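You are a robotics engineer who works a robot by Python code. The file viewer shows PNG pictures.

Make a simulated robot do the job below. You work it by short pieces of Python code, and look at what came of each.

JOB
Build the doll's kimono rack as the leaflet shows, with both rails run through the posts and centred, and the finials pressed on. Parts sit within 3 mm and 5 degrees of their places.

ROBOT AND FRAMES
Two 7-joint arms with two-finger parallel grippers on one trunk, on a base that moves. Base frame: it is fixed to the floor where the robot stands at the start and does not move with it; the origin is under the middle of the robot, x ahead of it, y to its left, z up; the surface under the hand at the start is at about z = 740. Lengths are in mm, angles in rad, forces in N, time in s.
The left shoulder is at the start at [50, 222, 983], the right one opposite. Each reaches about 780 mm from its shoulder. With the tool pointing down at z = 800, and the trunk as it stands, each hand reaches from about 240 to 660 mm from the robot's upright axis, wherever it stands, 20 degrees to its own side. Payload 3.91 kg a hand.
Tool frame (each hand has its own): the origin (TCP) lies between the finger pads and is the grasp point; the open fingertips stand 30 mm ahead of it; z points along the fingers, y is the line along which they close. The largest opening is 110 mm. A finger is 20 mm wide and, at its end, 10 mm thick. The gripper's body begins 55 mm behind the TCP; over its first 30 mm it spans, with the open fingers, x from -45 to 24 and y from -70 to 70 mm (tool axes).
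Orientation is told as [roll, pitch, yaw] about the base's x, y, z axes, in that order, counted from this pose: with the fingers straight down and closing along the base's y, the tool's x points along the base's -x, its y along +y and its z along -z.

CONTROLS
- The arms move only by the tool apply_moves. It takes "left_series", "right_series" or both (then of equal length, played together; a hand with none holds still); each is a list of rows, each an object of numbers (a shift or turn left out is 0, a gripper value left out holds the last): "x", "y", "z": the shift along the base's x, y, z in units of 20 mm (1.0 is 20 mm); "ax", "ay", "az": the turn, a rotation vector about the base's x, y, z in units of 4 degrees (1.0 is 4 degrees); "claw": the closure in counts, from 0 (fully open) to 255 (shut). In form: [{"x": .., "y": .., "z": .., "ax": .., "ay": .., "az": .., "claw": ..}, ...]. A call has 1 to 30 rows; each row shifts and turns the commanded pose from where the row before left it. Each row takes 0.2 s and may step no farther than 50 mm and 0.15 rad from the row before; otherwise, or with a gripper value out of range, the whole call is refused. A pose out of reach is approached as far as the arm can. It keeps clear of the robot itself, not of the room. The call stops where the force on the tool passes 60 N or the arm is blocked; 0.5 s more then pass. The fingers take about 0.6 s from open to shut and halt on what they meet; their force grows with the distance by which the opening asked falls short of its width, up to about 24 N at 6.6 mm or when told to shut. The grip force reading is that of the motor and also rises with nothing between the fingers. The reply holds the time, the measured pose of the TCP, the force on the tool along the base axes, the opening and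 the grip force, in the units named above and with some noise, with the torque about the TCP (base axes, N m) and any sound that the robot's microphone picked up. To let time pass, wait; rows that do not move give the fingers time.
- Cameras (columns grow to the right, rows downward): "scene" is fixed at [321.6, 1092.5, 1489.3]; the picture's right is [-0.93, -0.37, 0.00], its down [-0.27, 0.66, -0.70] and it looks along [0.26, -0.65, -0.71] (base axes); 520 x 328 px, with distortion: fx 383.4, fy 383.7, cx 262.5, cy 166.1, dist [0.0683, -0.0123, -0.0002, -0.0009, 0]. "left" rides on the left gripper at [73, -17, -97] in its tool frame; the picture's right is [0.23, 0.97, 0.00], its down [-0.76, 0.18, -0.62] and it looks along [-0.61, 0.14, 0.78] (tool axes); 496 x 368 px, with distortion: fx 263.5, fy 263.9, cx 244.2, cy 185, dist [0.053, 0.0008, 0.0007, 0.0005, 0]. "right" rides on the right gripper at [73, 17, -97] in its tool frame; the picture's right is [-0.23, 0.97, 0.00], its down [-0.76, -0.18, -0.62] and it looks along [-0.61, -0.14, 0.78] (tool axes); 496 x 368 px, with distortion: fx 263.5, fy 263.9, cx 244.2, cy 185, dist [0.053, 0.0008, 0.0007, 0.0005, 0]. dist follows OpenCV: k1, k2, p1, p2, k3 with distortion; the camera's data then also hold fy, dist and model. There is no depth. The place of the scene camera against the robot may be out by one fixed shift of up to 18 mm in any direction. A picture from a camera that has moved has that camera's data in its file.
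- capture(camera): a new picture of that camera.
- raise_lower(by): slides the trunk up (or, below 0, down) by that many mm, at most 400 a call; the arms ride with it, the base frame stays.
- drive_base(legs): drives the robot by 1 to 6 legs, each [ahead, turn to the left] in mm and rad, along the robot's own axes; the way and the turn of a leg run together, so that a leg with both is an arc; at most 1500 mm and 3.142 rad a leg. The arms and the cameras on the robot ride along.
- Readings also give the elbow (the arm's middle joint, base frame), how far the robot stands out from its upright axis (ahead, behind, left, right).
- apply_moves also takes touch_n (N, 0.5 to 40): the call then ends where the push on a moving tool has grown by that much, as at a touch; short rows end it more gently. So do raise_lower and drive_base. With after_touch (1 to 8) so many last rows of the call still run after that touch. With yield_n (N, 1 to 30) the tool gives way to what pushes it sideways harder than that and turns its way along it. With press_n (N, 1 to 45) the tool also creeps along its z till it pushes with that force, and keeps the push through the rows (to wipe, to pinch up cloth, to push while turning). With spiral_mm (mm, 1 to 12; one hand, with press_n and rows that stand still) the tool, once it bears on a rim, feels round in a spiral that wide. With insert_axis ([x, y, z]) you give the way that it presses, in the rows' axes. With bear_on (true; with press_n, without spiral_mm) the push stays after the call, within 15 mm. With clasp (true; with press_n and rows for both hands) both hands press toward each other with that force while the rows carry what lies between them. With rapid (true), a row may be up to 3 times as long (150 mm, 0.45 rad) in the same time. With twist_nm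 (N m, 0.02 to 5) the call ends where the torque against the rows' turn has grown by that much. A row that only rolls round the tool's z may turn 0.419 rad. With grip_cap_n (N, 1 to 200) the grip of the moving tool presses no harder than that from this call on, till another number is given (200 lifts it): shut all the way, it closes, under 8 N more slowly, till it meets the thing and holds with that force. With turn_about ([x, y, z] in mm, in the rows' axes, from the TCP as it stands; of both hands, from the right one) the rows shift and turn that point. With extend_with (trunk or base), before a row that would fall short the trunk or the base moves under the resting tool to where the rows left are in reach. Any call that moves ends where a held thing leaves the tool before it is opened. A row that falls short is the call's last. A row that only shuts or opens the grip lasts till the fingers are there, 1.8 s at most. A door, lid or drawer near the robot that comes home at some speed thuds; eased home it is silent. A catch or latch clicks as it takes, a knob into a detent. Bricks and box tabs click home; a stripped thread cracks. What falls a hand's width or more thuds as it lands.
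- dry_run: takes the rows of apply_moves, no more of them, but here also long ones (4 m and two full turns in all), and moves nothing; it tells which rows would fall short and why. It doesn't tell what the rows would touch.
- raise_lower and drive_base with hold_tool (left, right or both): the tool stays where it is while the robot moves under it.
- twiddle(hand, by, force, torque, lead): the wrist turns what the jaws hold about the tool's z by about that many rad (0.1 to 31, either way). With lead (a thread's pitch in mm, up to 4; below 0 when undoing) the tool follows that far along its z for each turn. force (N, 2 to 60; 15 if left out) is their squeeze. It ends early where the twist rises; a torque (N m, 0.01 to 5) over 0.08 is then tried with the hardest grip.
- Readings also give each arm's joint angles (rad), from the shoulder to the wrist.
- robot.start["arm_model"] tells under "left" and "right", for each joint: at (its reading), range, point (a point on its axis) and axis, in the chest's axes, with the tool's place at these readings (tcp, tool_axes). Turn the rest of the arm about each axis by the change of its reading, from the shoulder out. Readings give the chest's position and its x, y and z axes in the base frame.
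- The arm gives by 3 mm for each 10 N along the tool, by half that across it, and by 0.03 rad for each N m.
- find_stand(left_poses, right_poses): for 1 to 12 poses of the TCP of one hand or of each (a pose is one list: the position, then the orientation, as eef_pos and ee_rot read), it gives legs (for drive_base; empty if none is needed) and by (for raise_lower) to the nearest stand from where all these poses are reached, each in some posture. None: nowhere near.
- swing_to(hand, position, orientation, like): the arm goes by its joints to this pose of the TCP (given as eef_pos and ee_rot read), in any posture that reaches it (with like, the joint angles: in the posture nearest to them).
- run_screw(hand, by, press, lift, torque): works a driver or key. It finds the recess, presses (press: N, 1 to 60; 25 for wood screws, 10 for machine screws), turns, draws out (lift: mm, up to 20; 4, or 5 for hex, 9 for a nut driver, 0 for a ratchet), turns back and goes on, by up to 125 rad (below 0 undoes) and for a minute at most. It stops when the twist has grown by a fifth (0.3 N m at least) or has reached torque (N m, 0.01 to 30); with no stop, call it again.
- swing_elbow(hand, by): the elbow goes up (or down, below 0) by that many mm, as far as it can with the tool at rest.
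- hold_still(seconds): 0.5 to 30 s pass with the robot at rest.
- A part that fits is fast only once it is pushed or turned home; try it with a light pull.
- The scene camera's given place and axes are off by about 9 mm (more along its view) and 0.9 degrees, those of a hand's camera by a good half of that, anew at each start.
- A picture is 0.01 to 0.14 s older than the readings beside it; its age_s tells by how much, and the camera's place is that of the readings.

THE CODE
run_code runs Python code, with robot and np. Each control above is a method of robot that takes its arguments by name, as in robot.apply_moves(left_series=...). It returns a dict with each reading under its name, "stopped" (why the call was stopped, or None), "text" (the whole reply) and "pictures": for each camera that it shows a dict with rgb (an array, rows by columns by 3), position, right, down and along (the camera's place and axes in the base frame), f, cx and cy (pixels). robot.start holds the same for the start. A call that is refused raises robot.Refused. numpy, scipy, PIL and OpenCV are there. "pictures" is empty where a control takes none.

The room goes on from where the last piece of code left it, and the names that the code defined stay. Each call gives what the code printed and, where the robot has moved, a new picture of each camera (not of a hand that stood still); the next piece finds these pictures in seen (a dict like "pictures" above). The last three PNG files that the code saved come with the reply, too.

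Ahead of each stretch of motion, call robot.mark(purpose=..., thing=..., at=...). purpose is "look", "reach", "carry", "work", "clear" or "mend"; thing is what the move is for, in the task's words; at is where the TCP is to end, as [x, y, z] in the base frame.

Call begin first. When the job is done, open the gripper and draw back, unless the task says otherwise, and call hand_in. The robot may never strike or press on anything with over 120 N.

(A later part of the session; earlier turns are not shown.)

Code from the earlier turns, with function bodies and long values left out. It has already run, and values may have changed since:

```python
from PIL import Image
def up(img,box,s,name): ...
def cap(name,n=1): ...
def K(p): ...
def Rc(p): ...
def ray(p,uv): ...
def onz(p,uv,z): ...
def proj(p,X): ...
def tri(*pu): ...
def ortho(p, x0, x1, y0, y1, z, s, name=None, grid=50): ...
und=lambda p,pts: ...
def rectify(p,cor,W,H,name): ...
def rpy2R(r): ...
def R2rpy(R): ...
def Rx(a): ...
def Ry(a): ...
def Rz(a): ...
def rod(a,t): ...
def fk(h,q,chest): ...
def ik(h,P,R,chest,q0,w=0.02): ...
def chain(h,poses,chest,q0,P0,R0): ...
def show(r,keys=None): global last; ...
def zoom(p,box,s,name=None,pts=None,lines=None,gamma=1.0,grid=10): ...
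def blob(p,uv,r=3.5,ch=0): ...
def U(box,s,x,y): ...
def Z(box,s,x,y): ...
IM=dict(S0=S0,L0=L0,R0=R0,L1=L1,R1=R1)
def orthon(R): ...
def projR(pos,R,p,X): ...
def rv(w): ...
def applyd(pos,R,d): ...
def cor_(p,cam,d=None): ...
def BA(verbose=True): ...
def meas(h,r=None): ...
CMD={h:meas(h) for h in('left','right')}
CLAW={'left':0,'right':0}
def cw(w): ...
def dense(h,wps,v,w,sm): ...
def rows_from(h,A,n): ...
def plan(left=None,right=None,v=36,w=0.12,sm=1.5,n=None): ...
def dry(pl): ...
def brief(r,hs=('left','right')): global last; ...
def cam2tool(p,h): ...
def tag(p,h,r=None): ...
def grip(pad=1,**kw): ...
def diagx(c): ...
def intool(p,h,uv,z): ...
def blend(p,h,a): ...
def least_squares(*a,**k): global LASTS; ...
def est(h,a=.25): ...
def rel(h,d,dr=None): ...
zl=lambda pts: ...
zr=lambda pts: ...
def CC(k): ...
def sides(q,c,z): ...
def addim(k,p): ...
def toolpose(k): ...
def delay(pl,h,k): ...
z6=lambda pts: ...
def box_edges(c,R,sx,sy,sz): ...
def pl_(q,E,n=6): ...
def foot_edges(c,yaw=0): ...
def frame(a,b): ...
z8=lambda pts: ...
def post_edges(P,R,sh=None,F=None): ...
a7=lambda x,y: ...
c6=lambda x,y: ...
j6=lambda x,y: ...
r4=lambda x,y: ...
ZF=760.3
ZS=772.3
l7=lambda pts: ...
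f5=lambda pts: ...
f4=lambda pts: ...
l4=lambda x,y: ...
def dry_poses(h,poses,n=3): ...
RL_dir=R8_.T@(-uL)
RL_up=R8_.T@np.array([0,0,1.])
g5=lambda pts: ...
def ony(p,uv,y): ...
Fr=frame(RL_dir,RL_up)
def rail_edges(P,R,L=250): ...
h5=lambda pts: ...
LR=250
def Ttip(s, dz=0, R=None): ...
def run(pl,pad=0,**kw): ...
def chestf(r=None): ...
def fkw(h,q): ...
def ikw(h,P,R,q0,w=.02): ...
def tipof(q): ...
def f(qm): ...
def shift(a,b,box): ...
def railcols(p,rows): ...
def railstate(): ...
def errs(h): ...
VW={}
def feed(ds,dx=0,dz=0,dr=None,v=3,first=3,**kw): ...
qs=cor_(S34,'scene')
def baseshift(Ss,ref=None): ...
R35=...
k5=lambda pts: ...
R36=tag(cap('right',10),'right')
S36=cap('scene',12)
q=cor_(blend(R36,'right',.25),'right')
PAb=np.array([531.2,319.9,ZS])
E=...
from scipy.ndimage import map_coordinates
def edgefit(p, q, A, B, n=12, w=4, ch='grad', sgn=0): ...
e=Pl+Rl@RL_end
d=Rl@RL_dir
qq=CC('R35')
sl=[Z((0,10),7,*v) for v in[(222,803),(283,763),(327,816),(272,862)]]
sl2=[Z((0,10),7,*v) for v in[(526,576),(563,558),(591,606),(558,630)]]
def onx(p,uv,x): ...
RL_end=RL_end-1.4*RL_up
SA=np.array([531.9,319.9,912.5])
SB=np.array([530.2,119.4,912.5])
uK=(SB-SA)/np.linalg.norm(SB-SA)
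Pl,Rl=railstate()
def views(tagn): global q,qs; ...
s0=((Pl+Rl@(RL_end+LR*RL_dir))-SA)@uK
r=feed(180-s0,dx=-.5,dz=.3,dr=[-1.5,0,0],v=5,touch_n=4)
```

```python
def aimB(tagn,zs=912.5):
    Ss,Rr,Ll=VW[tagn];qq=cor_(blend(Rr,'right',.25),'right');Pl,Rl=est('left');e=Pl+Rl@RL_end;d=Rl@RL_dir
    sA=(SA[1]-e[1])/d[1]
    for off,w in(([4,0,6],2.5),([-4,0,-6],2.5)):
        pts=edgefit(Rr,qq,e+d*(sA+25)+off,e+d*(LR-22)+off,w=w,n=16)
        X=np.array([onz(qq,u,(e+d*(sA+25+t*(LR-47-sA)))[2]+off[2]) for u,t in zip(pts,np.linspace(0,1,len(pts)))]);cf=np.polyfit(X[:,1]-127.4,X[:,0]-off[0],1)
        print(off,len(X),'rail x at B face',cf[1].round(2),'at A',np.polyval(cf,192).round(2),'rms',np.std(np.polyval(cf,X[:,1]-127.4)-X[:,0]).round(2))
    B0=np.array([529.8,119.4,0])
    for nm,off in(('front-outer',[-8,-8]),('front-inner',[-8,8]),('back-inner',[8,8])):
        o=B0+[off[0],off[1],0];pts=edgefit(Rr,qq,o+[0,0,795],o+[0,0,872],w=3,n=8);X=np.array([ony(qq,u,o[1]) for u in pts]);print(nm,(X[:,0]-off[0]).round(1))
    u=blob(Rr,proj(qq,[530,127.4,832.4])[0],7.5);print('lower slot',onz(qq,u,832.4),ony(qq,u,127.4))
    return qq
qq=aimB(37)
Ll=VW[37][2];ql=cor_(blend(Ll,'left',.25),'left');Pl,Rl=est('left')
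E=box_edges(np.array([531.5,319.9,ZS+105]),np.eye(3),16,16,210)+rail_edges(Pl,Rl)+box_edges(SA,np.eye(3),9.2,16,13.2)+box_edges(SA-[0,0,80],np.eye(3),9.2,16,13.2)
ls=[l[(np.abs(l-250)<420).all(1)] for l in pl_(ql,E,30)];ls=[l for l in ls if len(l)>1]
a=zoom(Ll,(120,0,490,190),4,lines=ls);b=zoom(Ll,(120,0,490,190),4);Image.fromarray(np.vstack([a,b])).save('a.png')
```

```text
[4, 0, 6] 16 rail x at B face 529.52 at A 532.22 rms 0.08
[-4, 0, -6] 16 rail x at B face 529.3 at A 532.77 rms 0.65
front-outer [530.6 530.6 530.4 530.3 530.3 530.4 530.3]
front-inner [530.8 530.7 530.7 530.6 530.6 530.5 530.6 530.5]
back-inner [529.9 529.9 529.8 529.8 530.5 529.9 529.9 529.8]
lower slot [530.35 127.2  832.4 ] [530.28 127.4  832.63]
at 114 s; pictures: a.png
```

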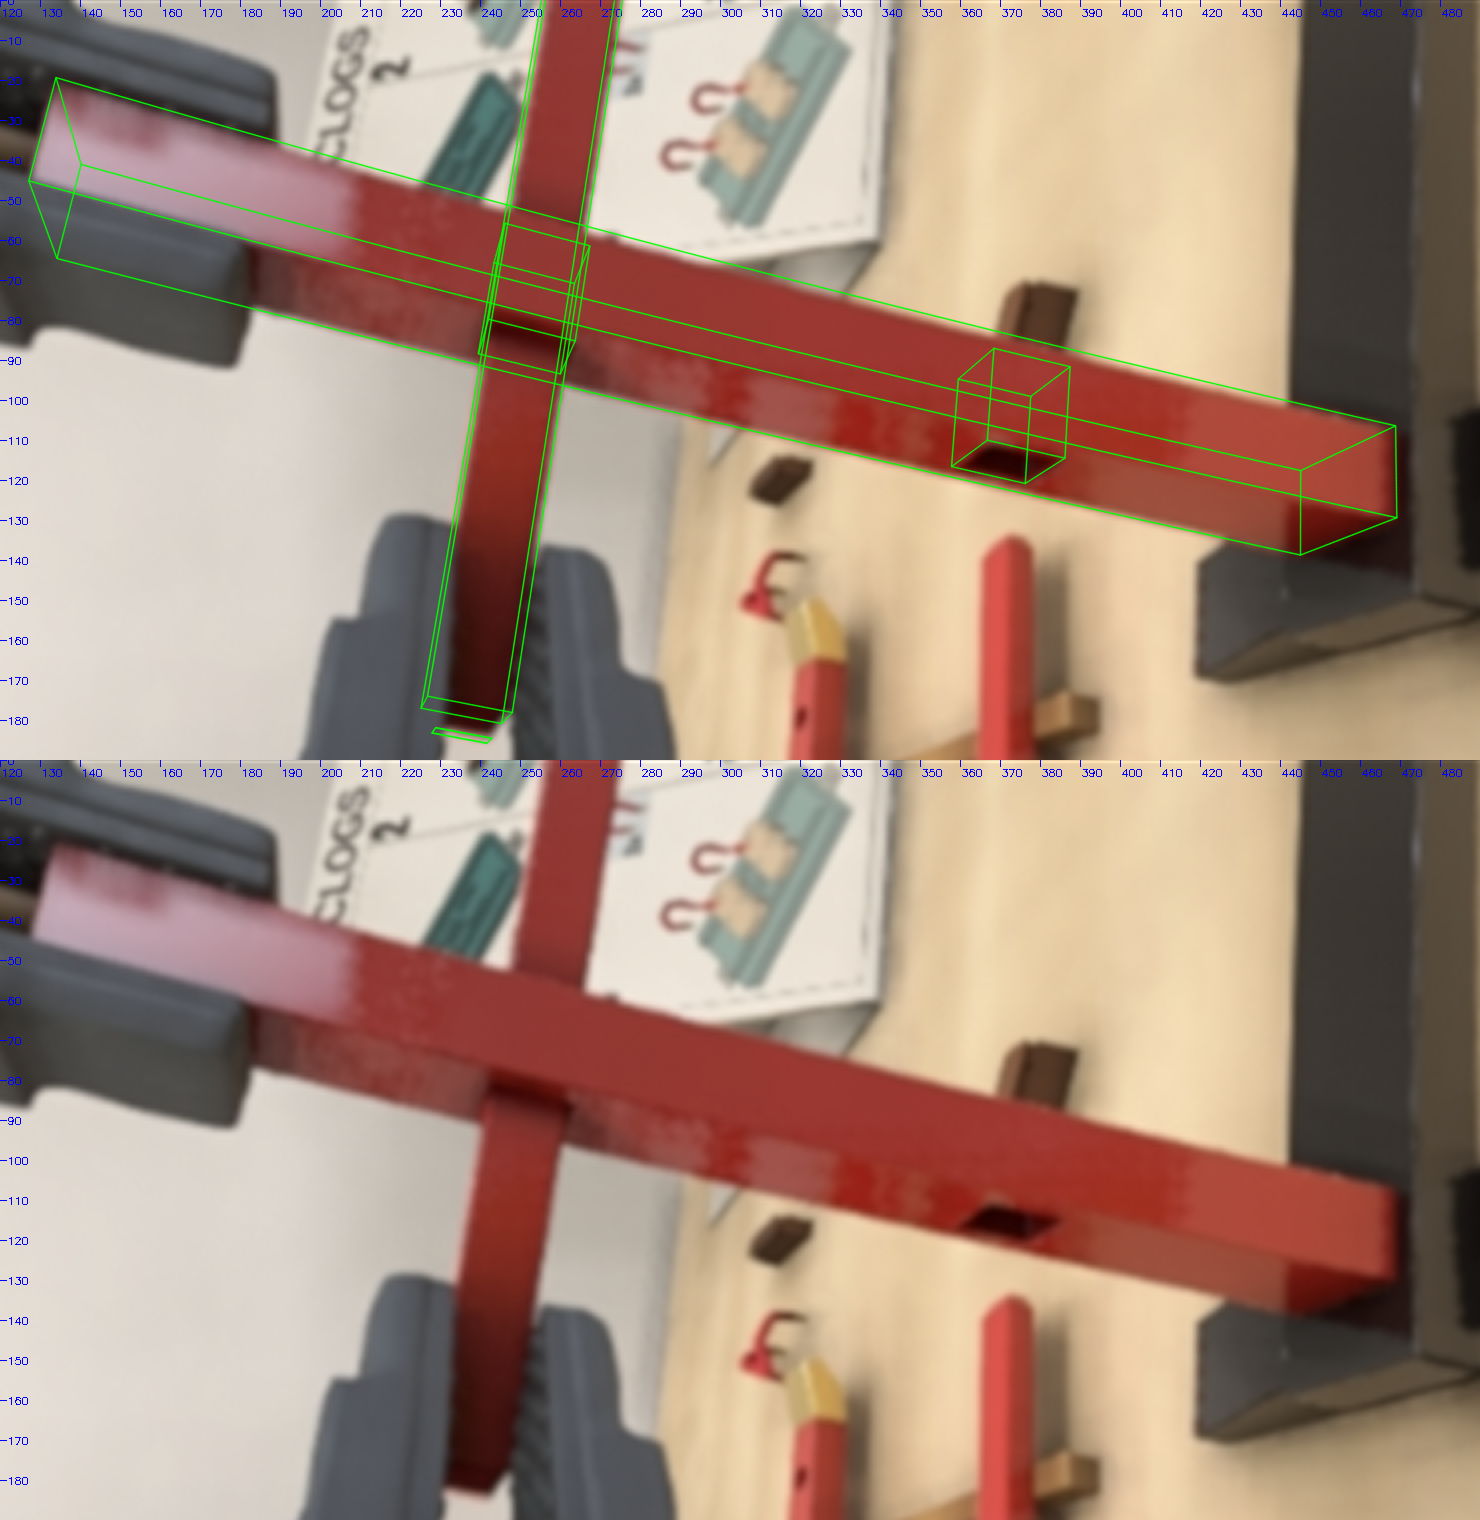

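```python
r=feed(18,dx=-.2,dz=0,dr=[2,0,4.5],v=2.2,first=5,touch_n=3);railstate();views(38)
def postB(tagn):
    Ss,Rr,Ll=VW[tagn];qq=cor_(blend(Rr,'right',.25),'right')
    u=blob(Rr,proj(qq,[530,127.4,832.4])[0],7.5);print('lower slot',onz(qq,u,832.4),'top shift px',shift(VW[37][0],Ss,(324,41,335,47)))
postB(38)
```

```text
t 116.8 stopped: None chest z 1169.7
  left pos [513.8 371.4 912. ] err [ 1.08 -0.23  0.1 ] roterr(mrad) [-4. -5. -1.] F [-0.1, 0.3, 0.3] T [-0.01, 0.01, 0.03] w 11.0 24.1
    q [-0.62, 0.209, -0.108, 2.25, 1.637, -0.646, 0.056] elbow [113.5, 586.5, 921.8]
  >> left_mean force: [-0.23, -0.12, 0.11]
  >> right_mean force: [0.54, 0.05, -0.51]
  >> left joints allow a turn about the tool's z of: [2.967, -3.84]
rear [532.85 371.43 912.2 ] tip [531.75 121.44 913.05] s 198.5 dir err [ 4.08 -0.02  3.38] roll -2.5 | at A [ 0.72 -0.13] at B [1.54 0.55]
base shift [array([-0.03,  0.22]), array([-0.17, -0.1 ])]
lower slot [530.52 127.4  832.4 ] top shift px [-0.   -0.04]
at 117 s; pictures: scene, left, a.png, b.png
```

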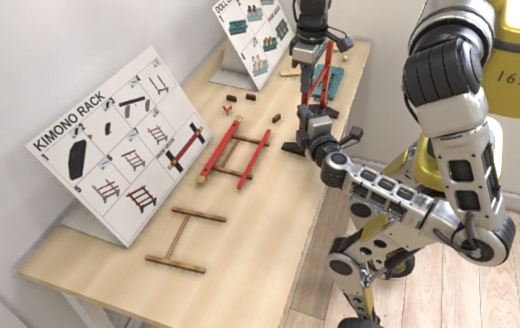

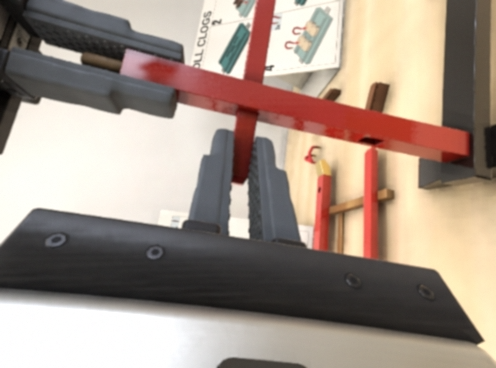

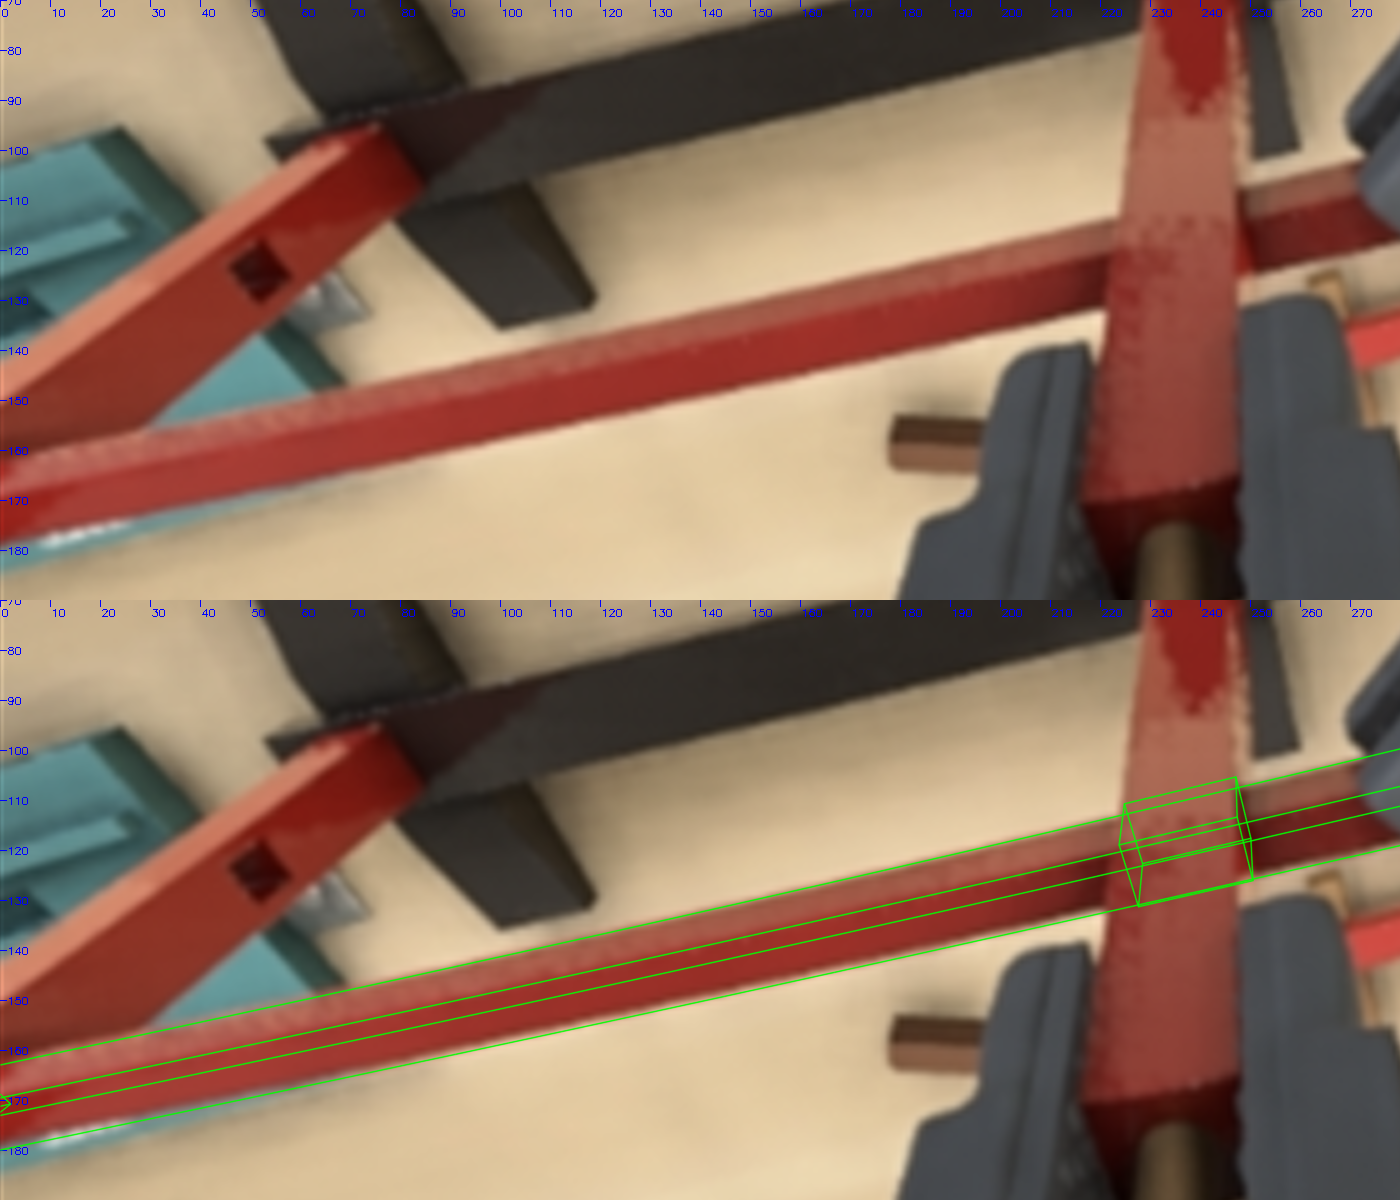

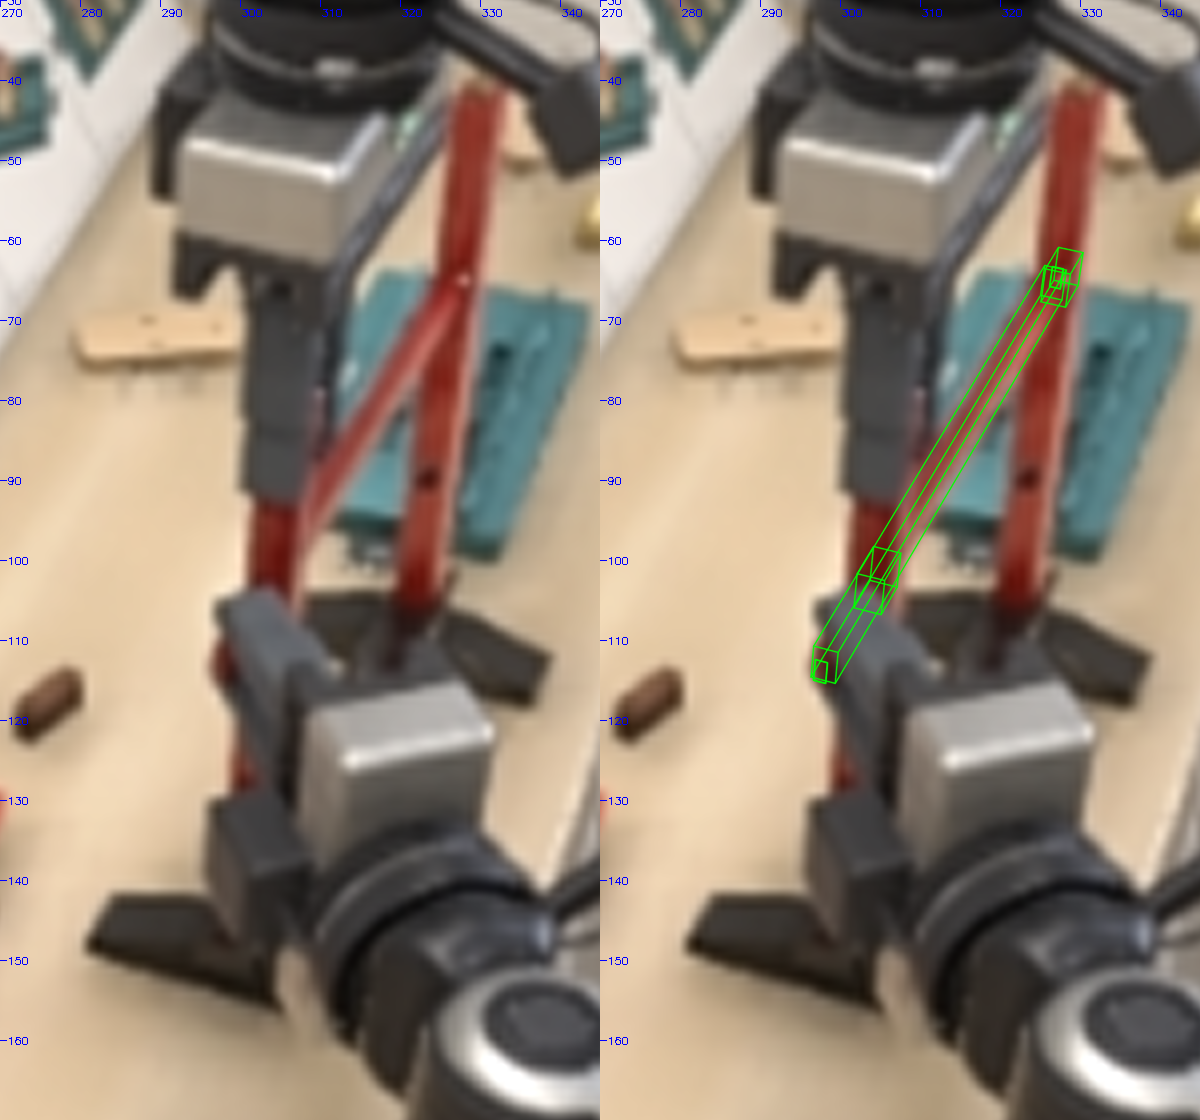

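```python
import inspect
views(41);railstate()
Ss,Rr,Ll=VW[41]
Image.fromarray(np.clip(Ll['rgb'],0,255).astype(np.uint8)).resize((992,736),Image.LANCZOS).save('c.png')
```

```text
base shift [array([0.19, 0.38]), array([-0.16, -0.08])]
rear [532.85 371.43 912.2 ] tip [531.75 121.44 913.05] s 198.5 dir err [ 4.08 -0.02  3.38] roll -2.5 | at A [ 0.72 -0.13] at B [1.54 0.55]
at 117 s; pictures: a.png, b.png, c.png
```

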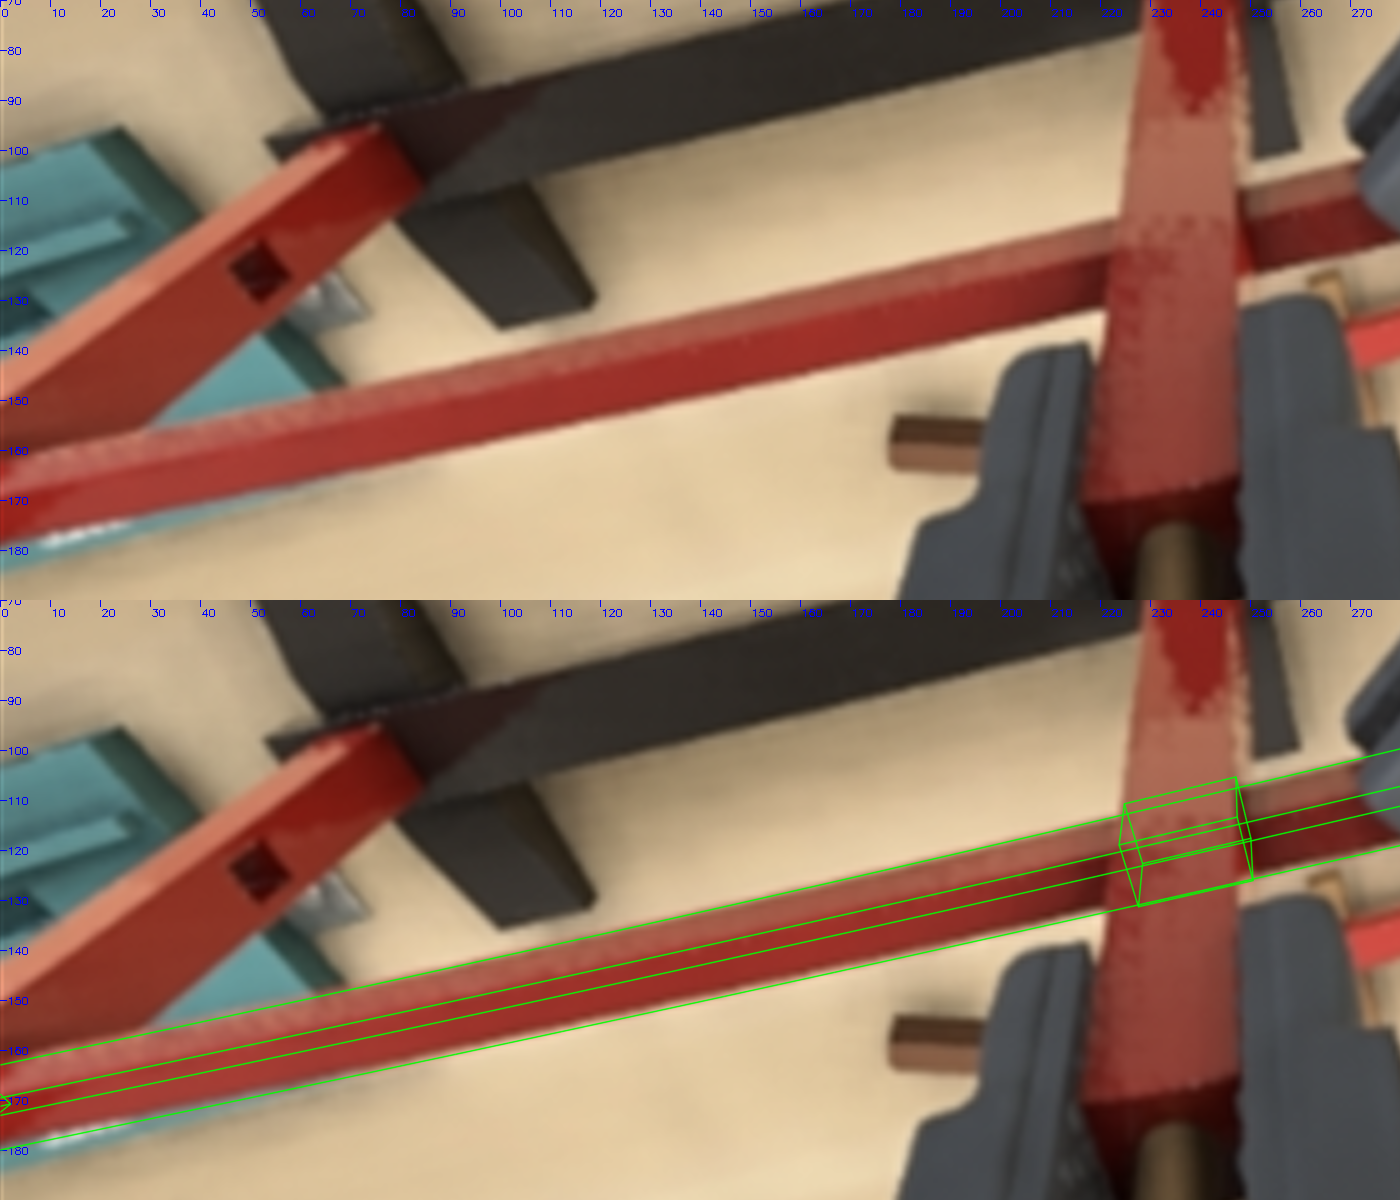

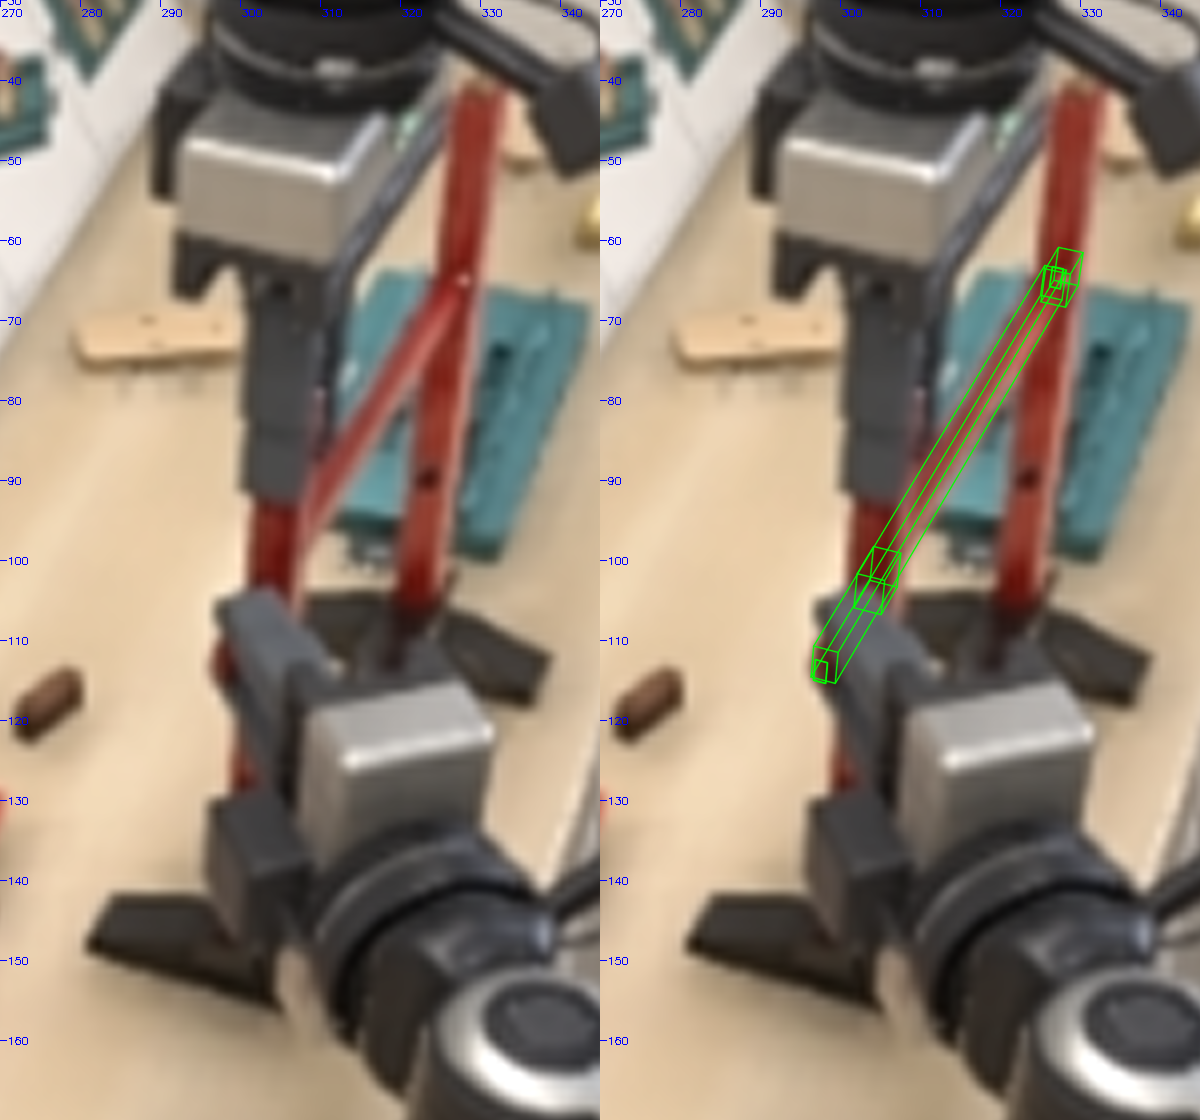

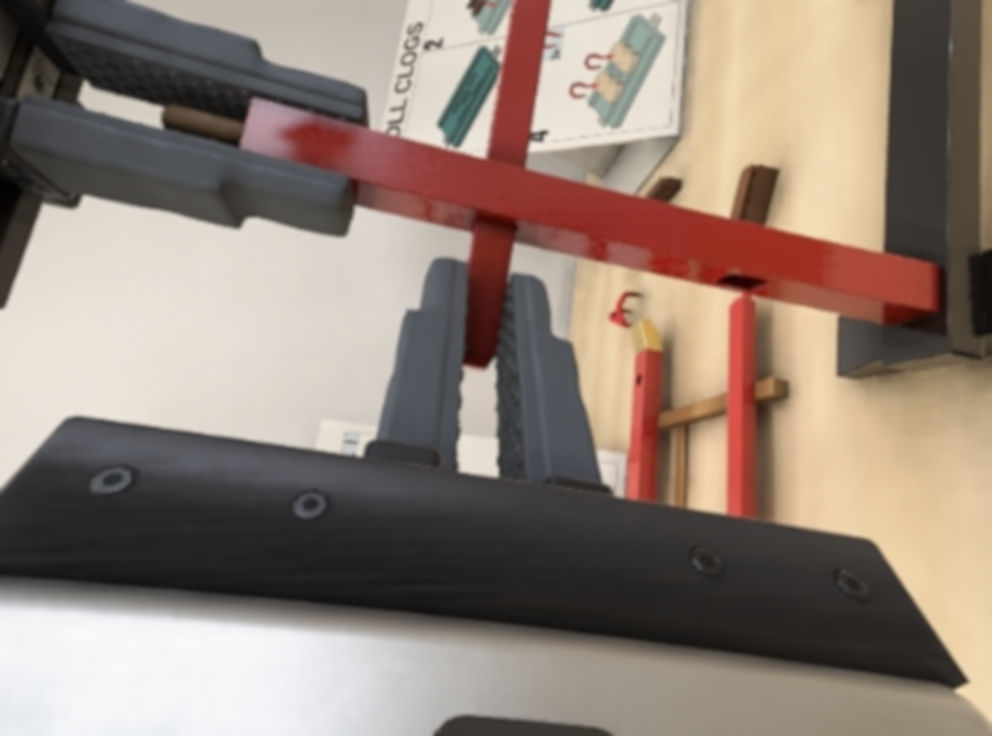

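```python
P,R=CMD['left']
robot.mark(purpose='work',thing='upper rail through the far post',at=list(P+uK*10))
r=feed(10,dr=[0,0,-3],v=3,first=3,touch_n=4)
railstate();views(42);postB(42)
Ss,Rr,Ll=VW[42]
Image.fromarray(np.clip(Ll['rgb'],0,255).astype(np.uint8)).resize((992,736),Image.LANCZOS).save('c.png')
```

```text
t 118.4 stopped: None chest z 1169.7
  left pos [515.4 360.6 911.5] err [ 2.76 -1.03 -0.4 ] roterr(mrad) [-4. -3. -4.] F [-0.8, 0.2, -0.6] T [0.0, 0.0, -0.04] w 11.0 23.9
    q [-0.607, 0.199, -0.143, 2.25, 1.592, -0.628, 0.079] elbow [114.3, 579.4, 917.8]
  >> left_mean force: [-0.48, 0.41, -0.38]
  >> right_mean force: [0.54, -0.43, 0.31]
  >> left joints allow a turn about the tool's z of: [2.967, -3.84]
rear [534.28 360.42 912.24] tip [532.06 110.44 912.95] s 209.5 dir err [-0.42  0.01  2.86] roll -1.5 | at A [ 2.02 -0.15] at B [1.94 0.43]
base shift [array([0.18, 0.5 ]), array([-0.16, -0.67])]
lower slot [530.58 127.35 832.4 ] top shift px [0.   0.04]
at 118 s; pictures: scene, left, a.png, b.png, c.png
```

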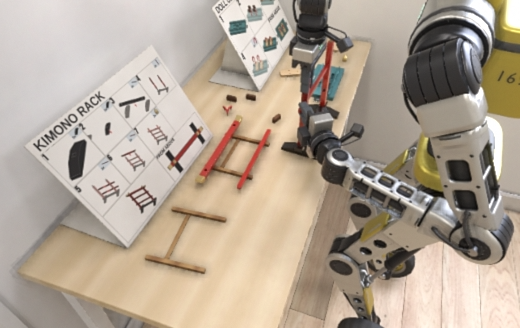

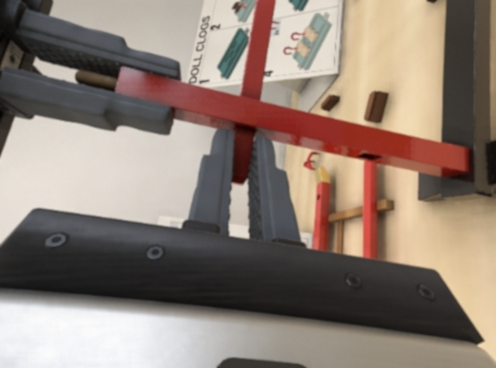

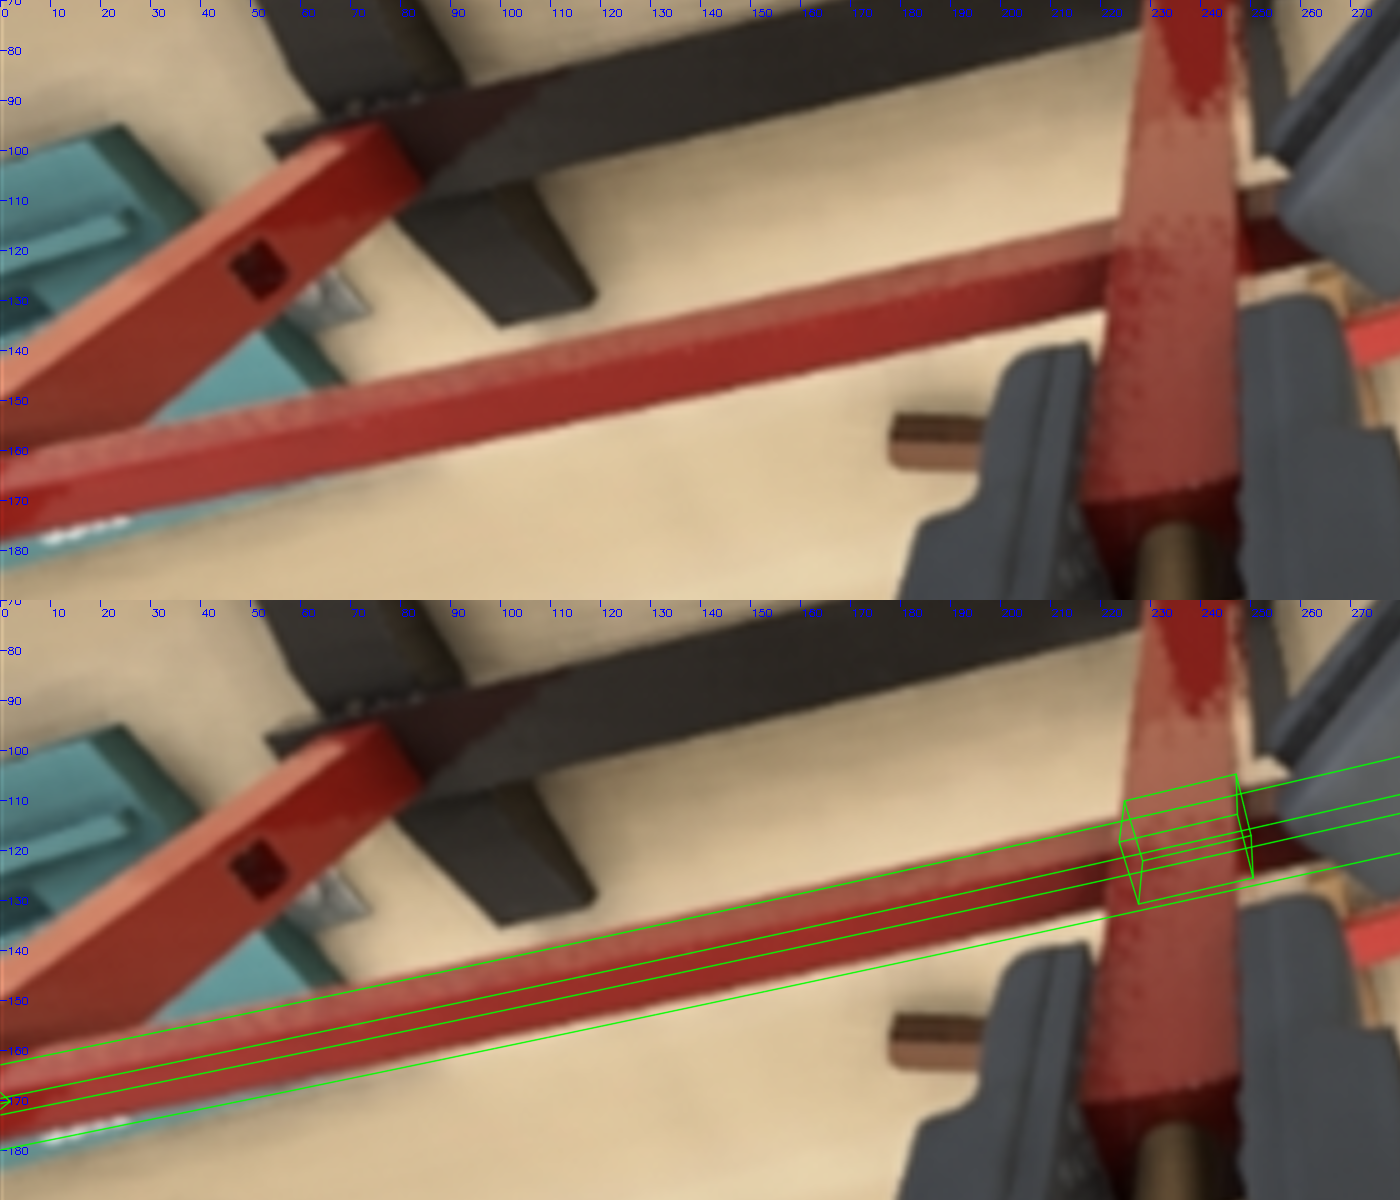

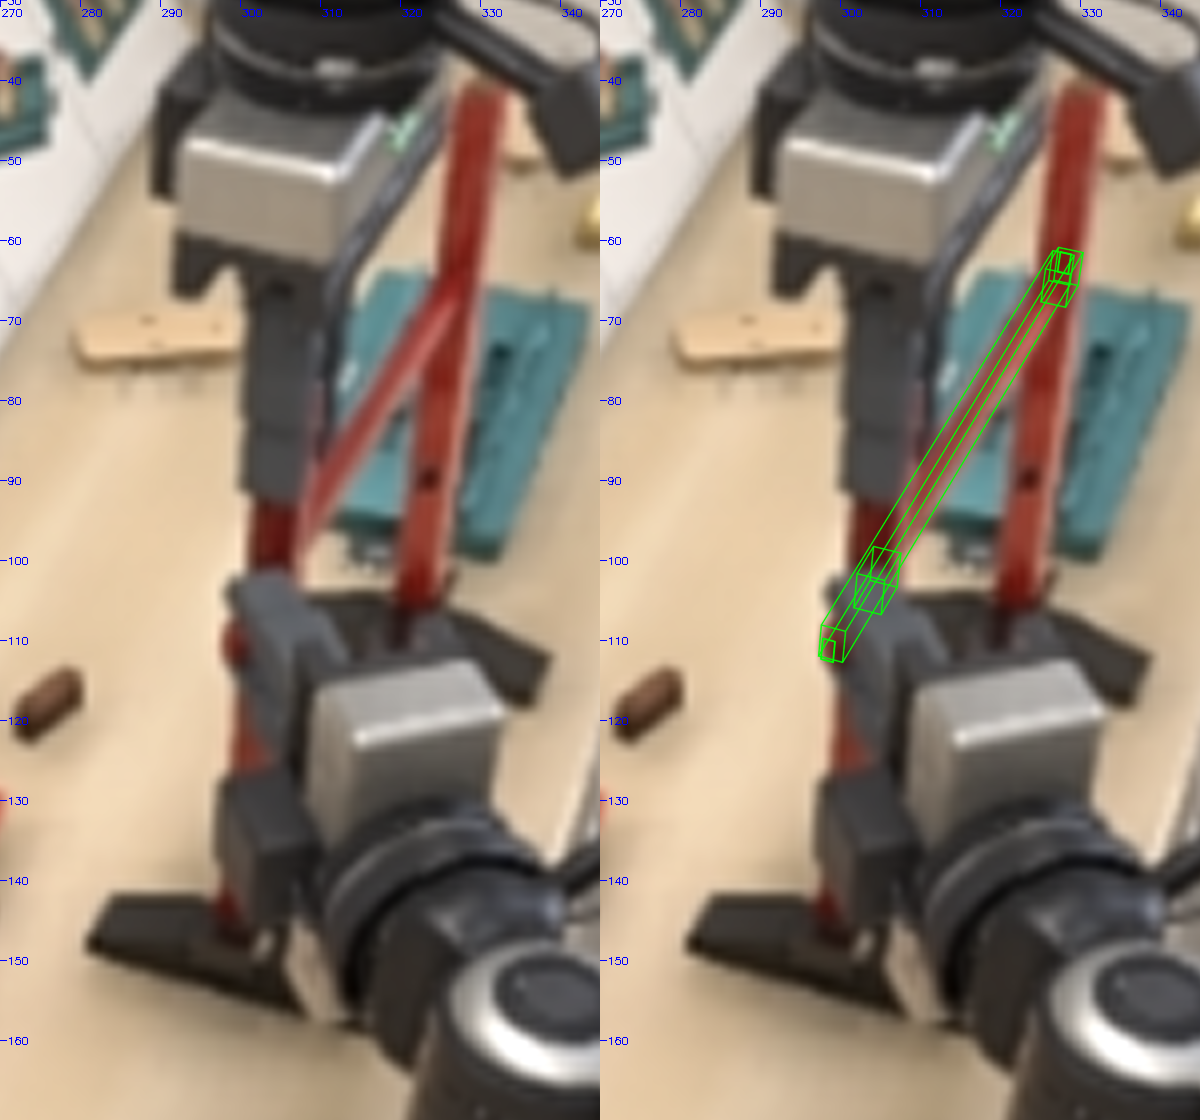

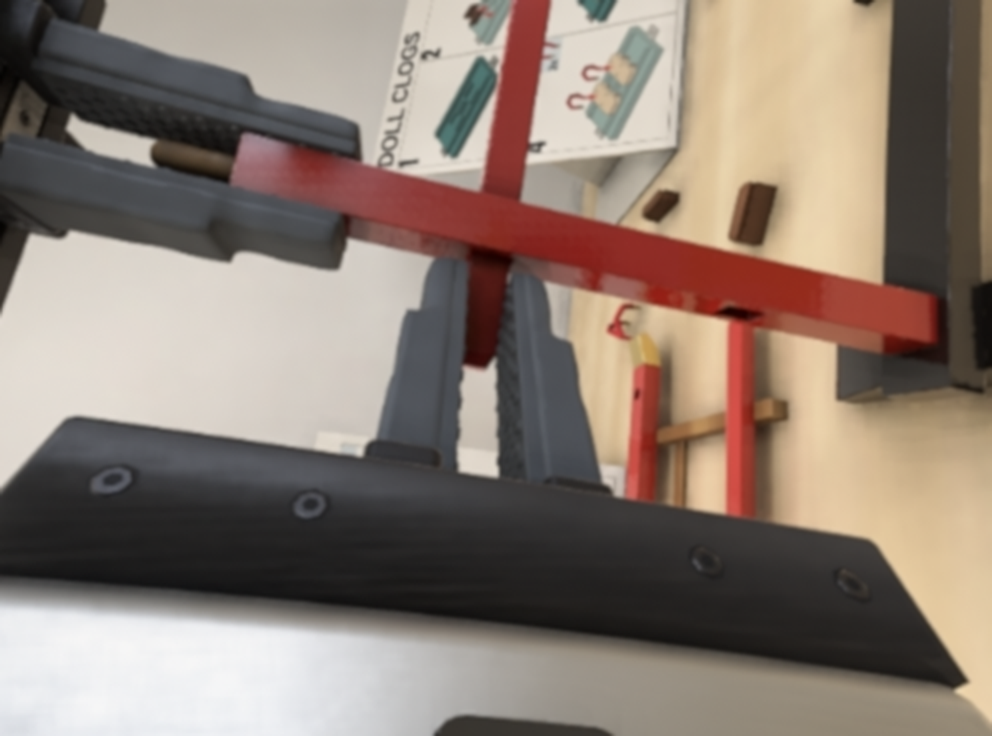

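```python
Pl,Rl=est('left');eW=Pl+Rl@RL_end;dW=Rl@RL_dir
RL_end0,RL_dir0=RL_end.copy(),RL_dir.copy()
P,R=CMD['left']
P2=P-uK*17+[3,0,0]
robot.mark(purpose='reach',thing='end of the upper rail',at=list(P2))
pl=plan(left=[(P,R,cw(21),8),(P2,R,cw(21),8)],v=8,sm=.6)
print(pl['left'][0])
```

```text
[{'x': 0.017658713156549766, 'y': 0.0954753482926833, 'z': 0.0, 'ax': 4.69626213567541e-17, 'ay': -5.243123967891564e-16, 'az': 2.022139081968072e-15, 'claw': 213.0}, {'x': 0.06094464859457958, 'y': 0.3295093758846576, 'z': 0.0, 'ax': 0.0, 'ay': 0.0, 'az': 0.0, 'claw': 206.0}, {'x': 0.05939317739754415, 'y': 0.3211210379808847, 'z': 0.0, 'ax': 0.0, 'ay': 0.0, 'az': 0.0, 'claw': 206.0}, {'x': 0.01921018435358519, 'y': 0.10386368619645622, 'z': 0.0, 'ax': 0.0, 'ay': 0.0, 'az': 0.0, 'claw': 206.0}]
at 118 s; pictures: none, as the robot has not moved
```

```python
def regrip(h,d,wopen=21,v=10,dr=None):
    P,R=CMD[h];R2=R if dr is None else rv(np.array(dr)/1000)@R
    pl=plan(**{h:[(P+np.array(d,float),R2,None,v)]},v=v,sm=.6)
    rows,poses,c=pl[h]
    pl={h:([{'claw':cw(wopen)}]+rows+[{'x':0.0},{'claw':255}],poses,255)}
    return run(pl,pad=1)
r=regrip('left',-uK*17+[2.5,0,0])
Pl,Rl=est('left');RL_end=Rl.T@(eW-Pl);print(RL_end,RL_end0)
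railstate();views(43);postB(43)
Ss,Rr,Ll=VW[43]
Image.fromarray(np.clip(Ll['rgb'],0,255).astype(np.uint8)).resize((992,736),Image.LANCZOS).save('c.png')
```

```text
t 120.5 stopped: None chest z 1169.7
  left pos [516.  379.4 911.9] err [ 0.72  0.77 -0.  ] roterr(mrad) [-4. -3. -4.] F [-0.6, -0.3, -0.1] T [0.0, 0.01, 0.0] w 11.0 23.7
    q [-0.613, 0.225, -0.087, 2.246, 1.656, -0.656, 0.065] elbow [115.0, 592.1, 919.8]
  >> left_mean force: [-0.01, -0.35, -0.36]
  >> right_mean force: [-0.39, -0.14, -0.1]
  >> left joints allow a turn about the tool's z of: [2.967, -3.84]
[-1.54  0.44 26.92] [-14.26   0.15  12.98]
rear [534.28 360.42 912.24] tip [531.75 110.44 913.16] s 209.5 dir err [-1.63  0.02  3.68] roll -2.0 | at A [ 1.97 -0.11] at B [1.64 0.62]
base shift [array([0.76, 0.28]), array([-0.12, -0.04])]
lower slot [530.59 127.1  832.4 ] top shift px [ 0.   -0.02]
at 121 s; pictures: scene, left, a.png, b.png, c.png
```

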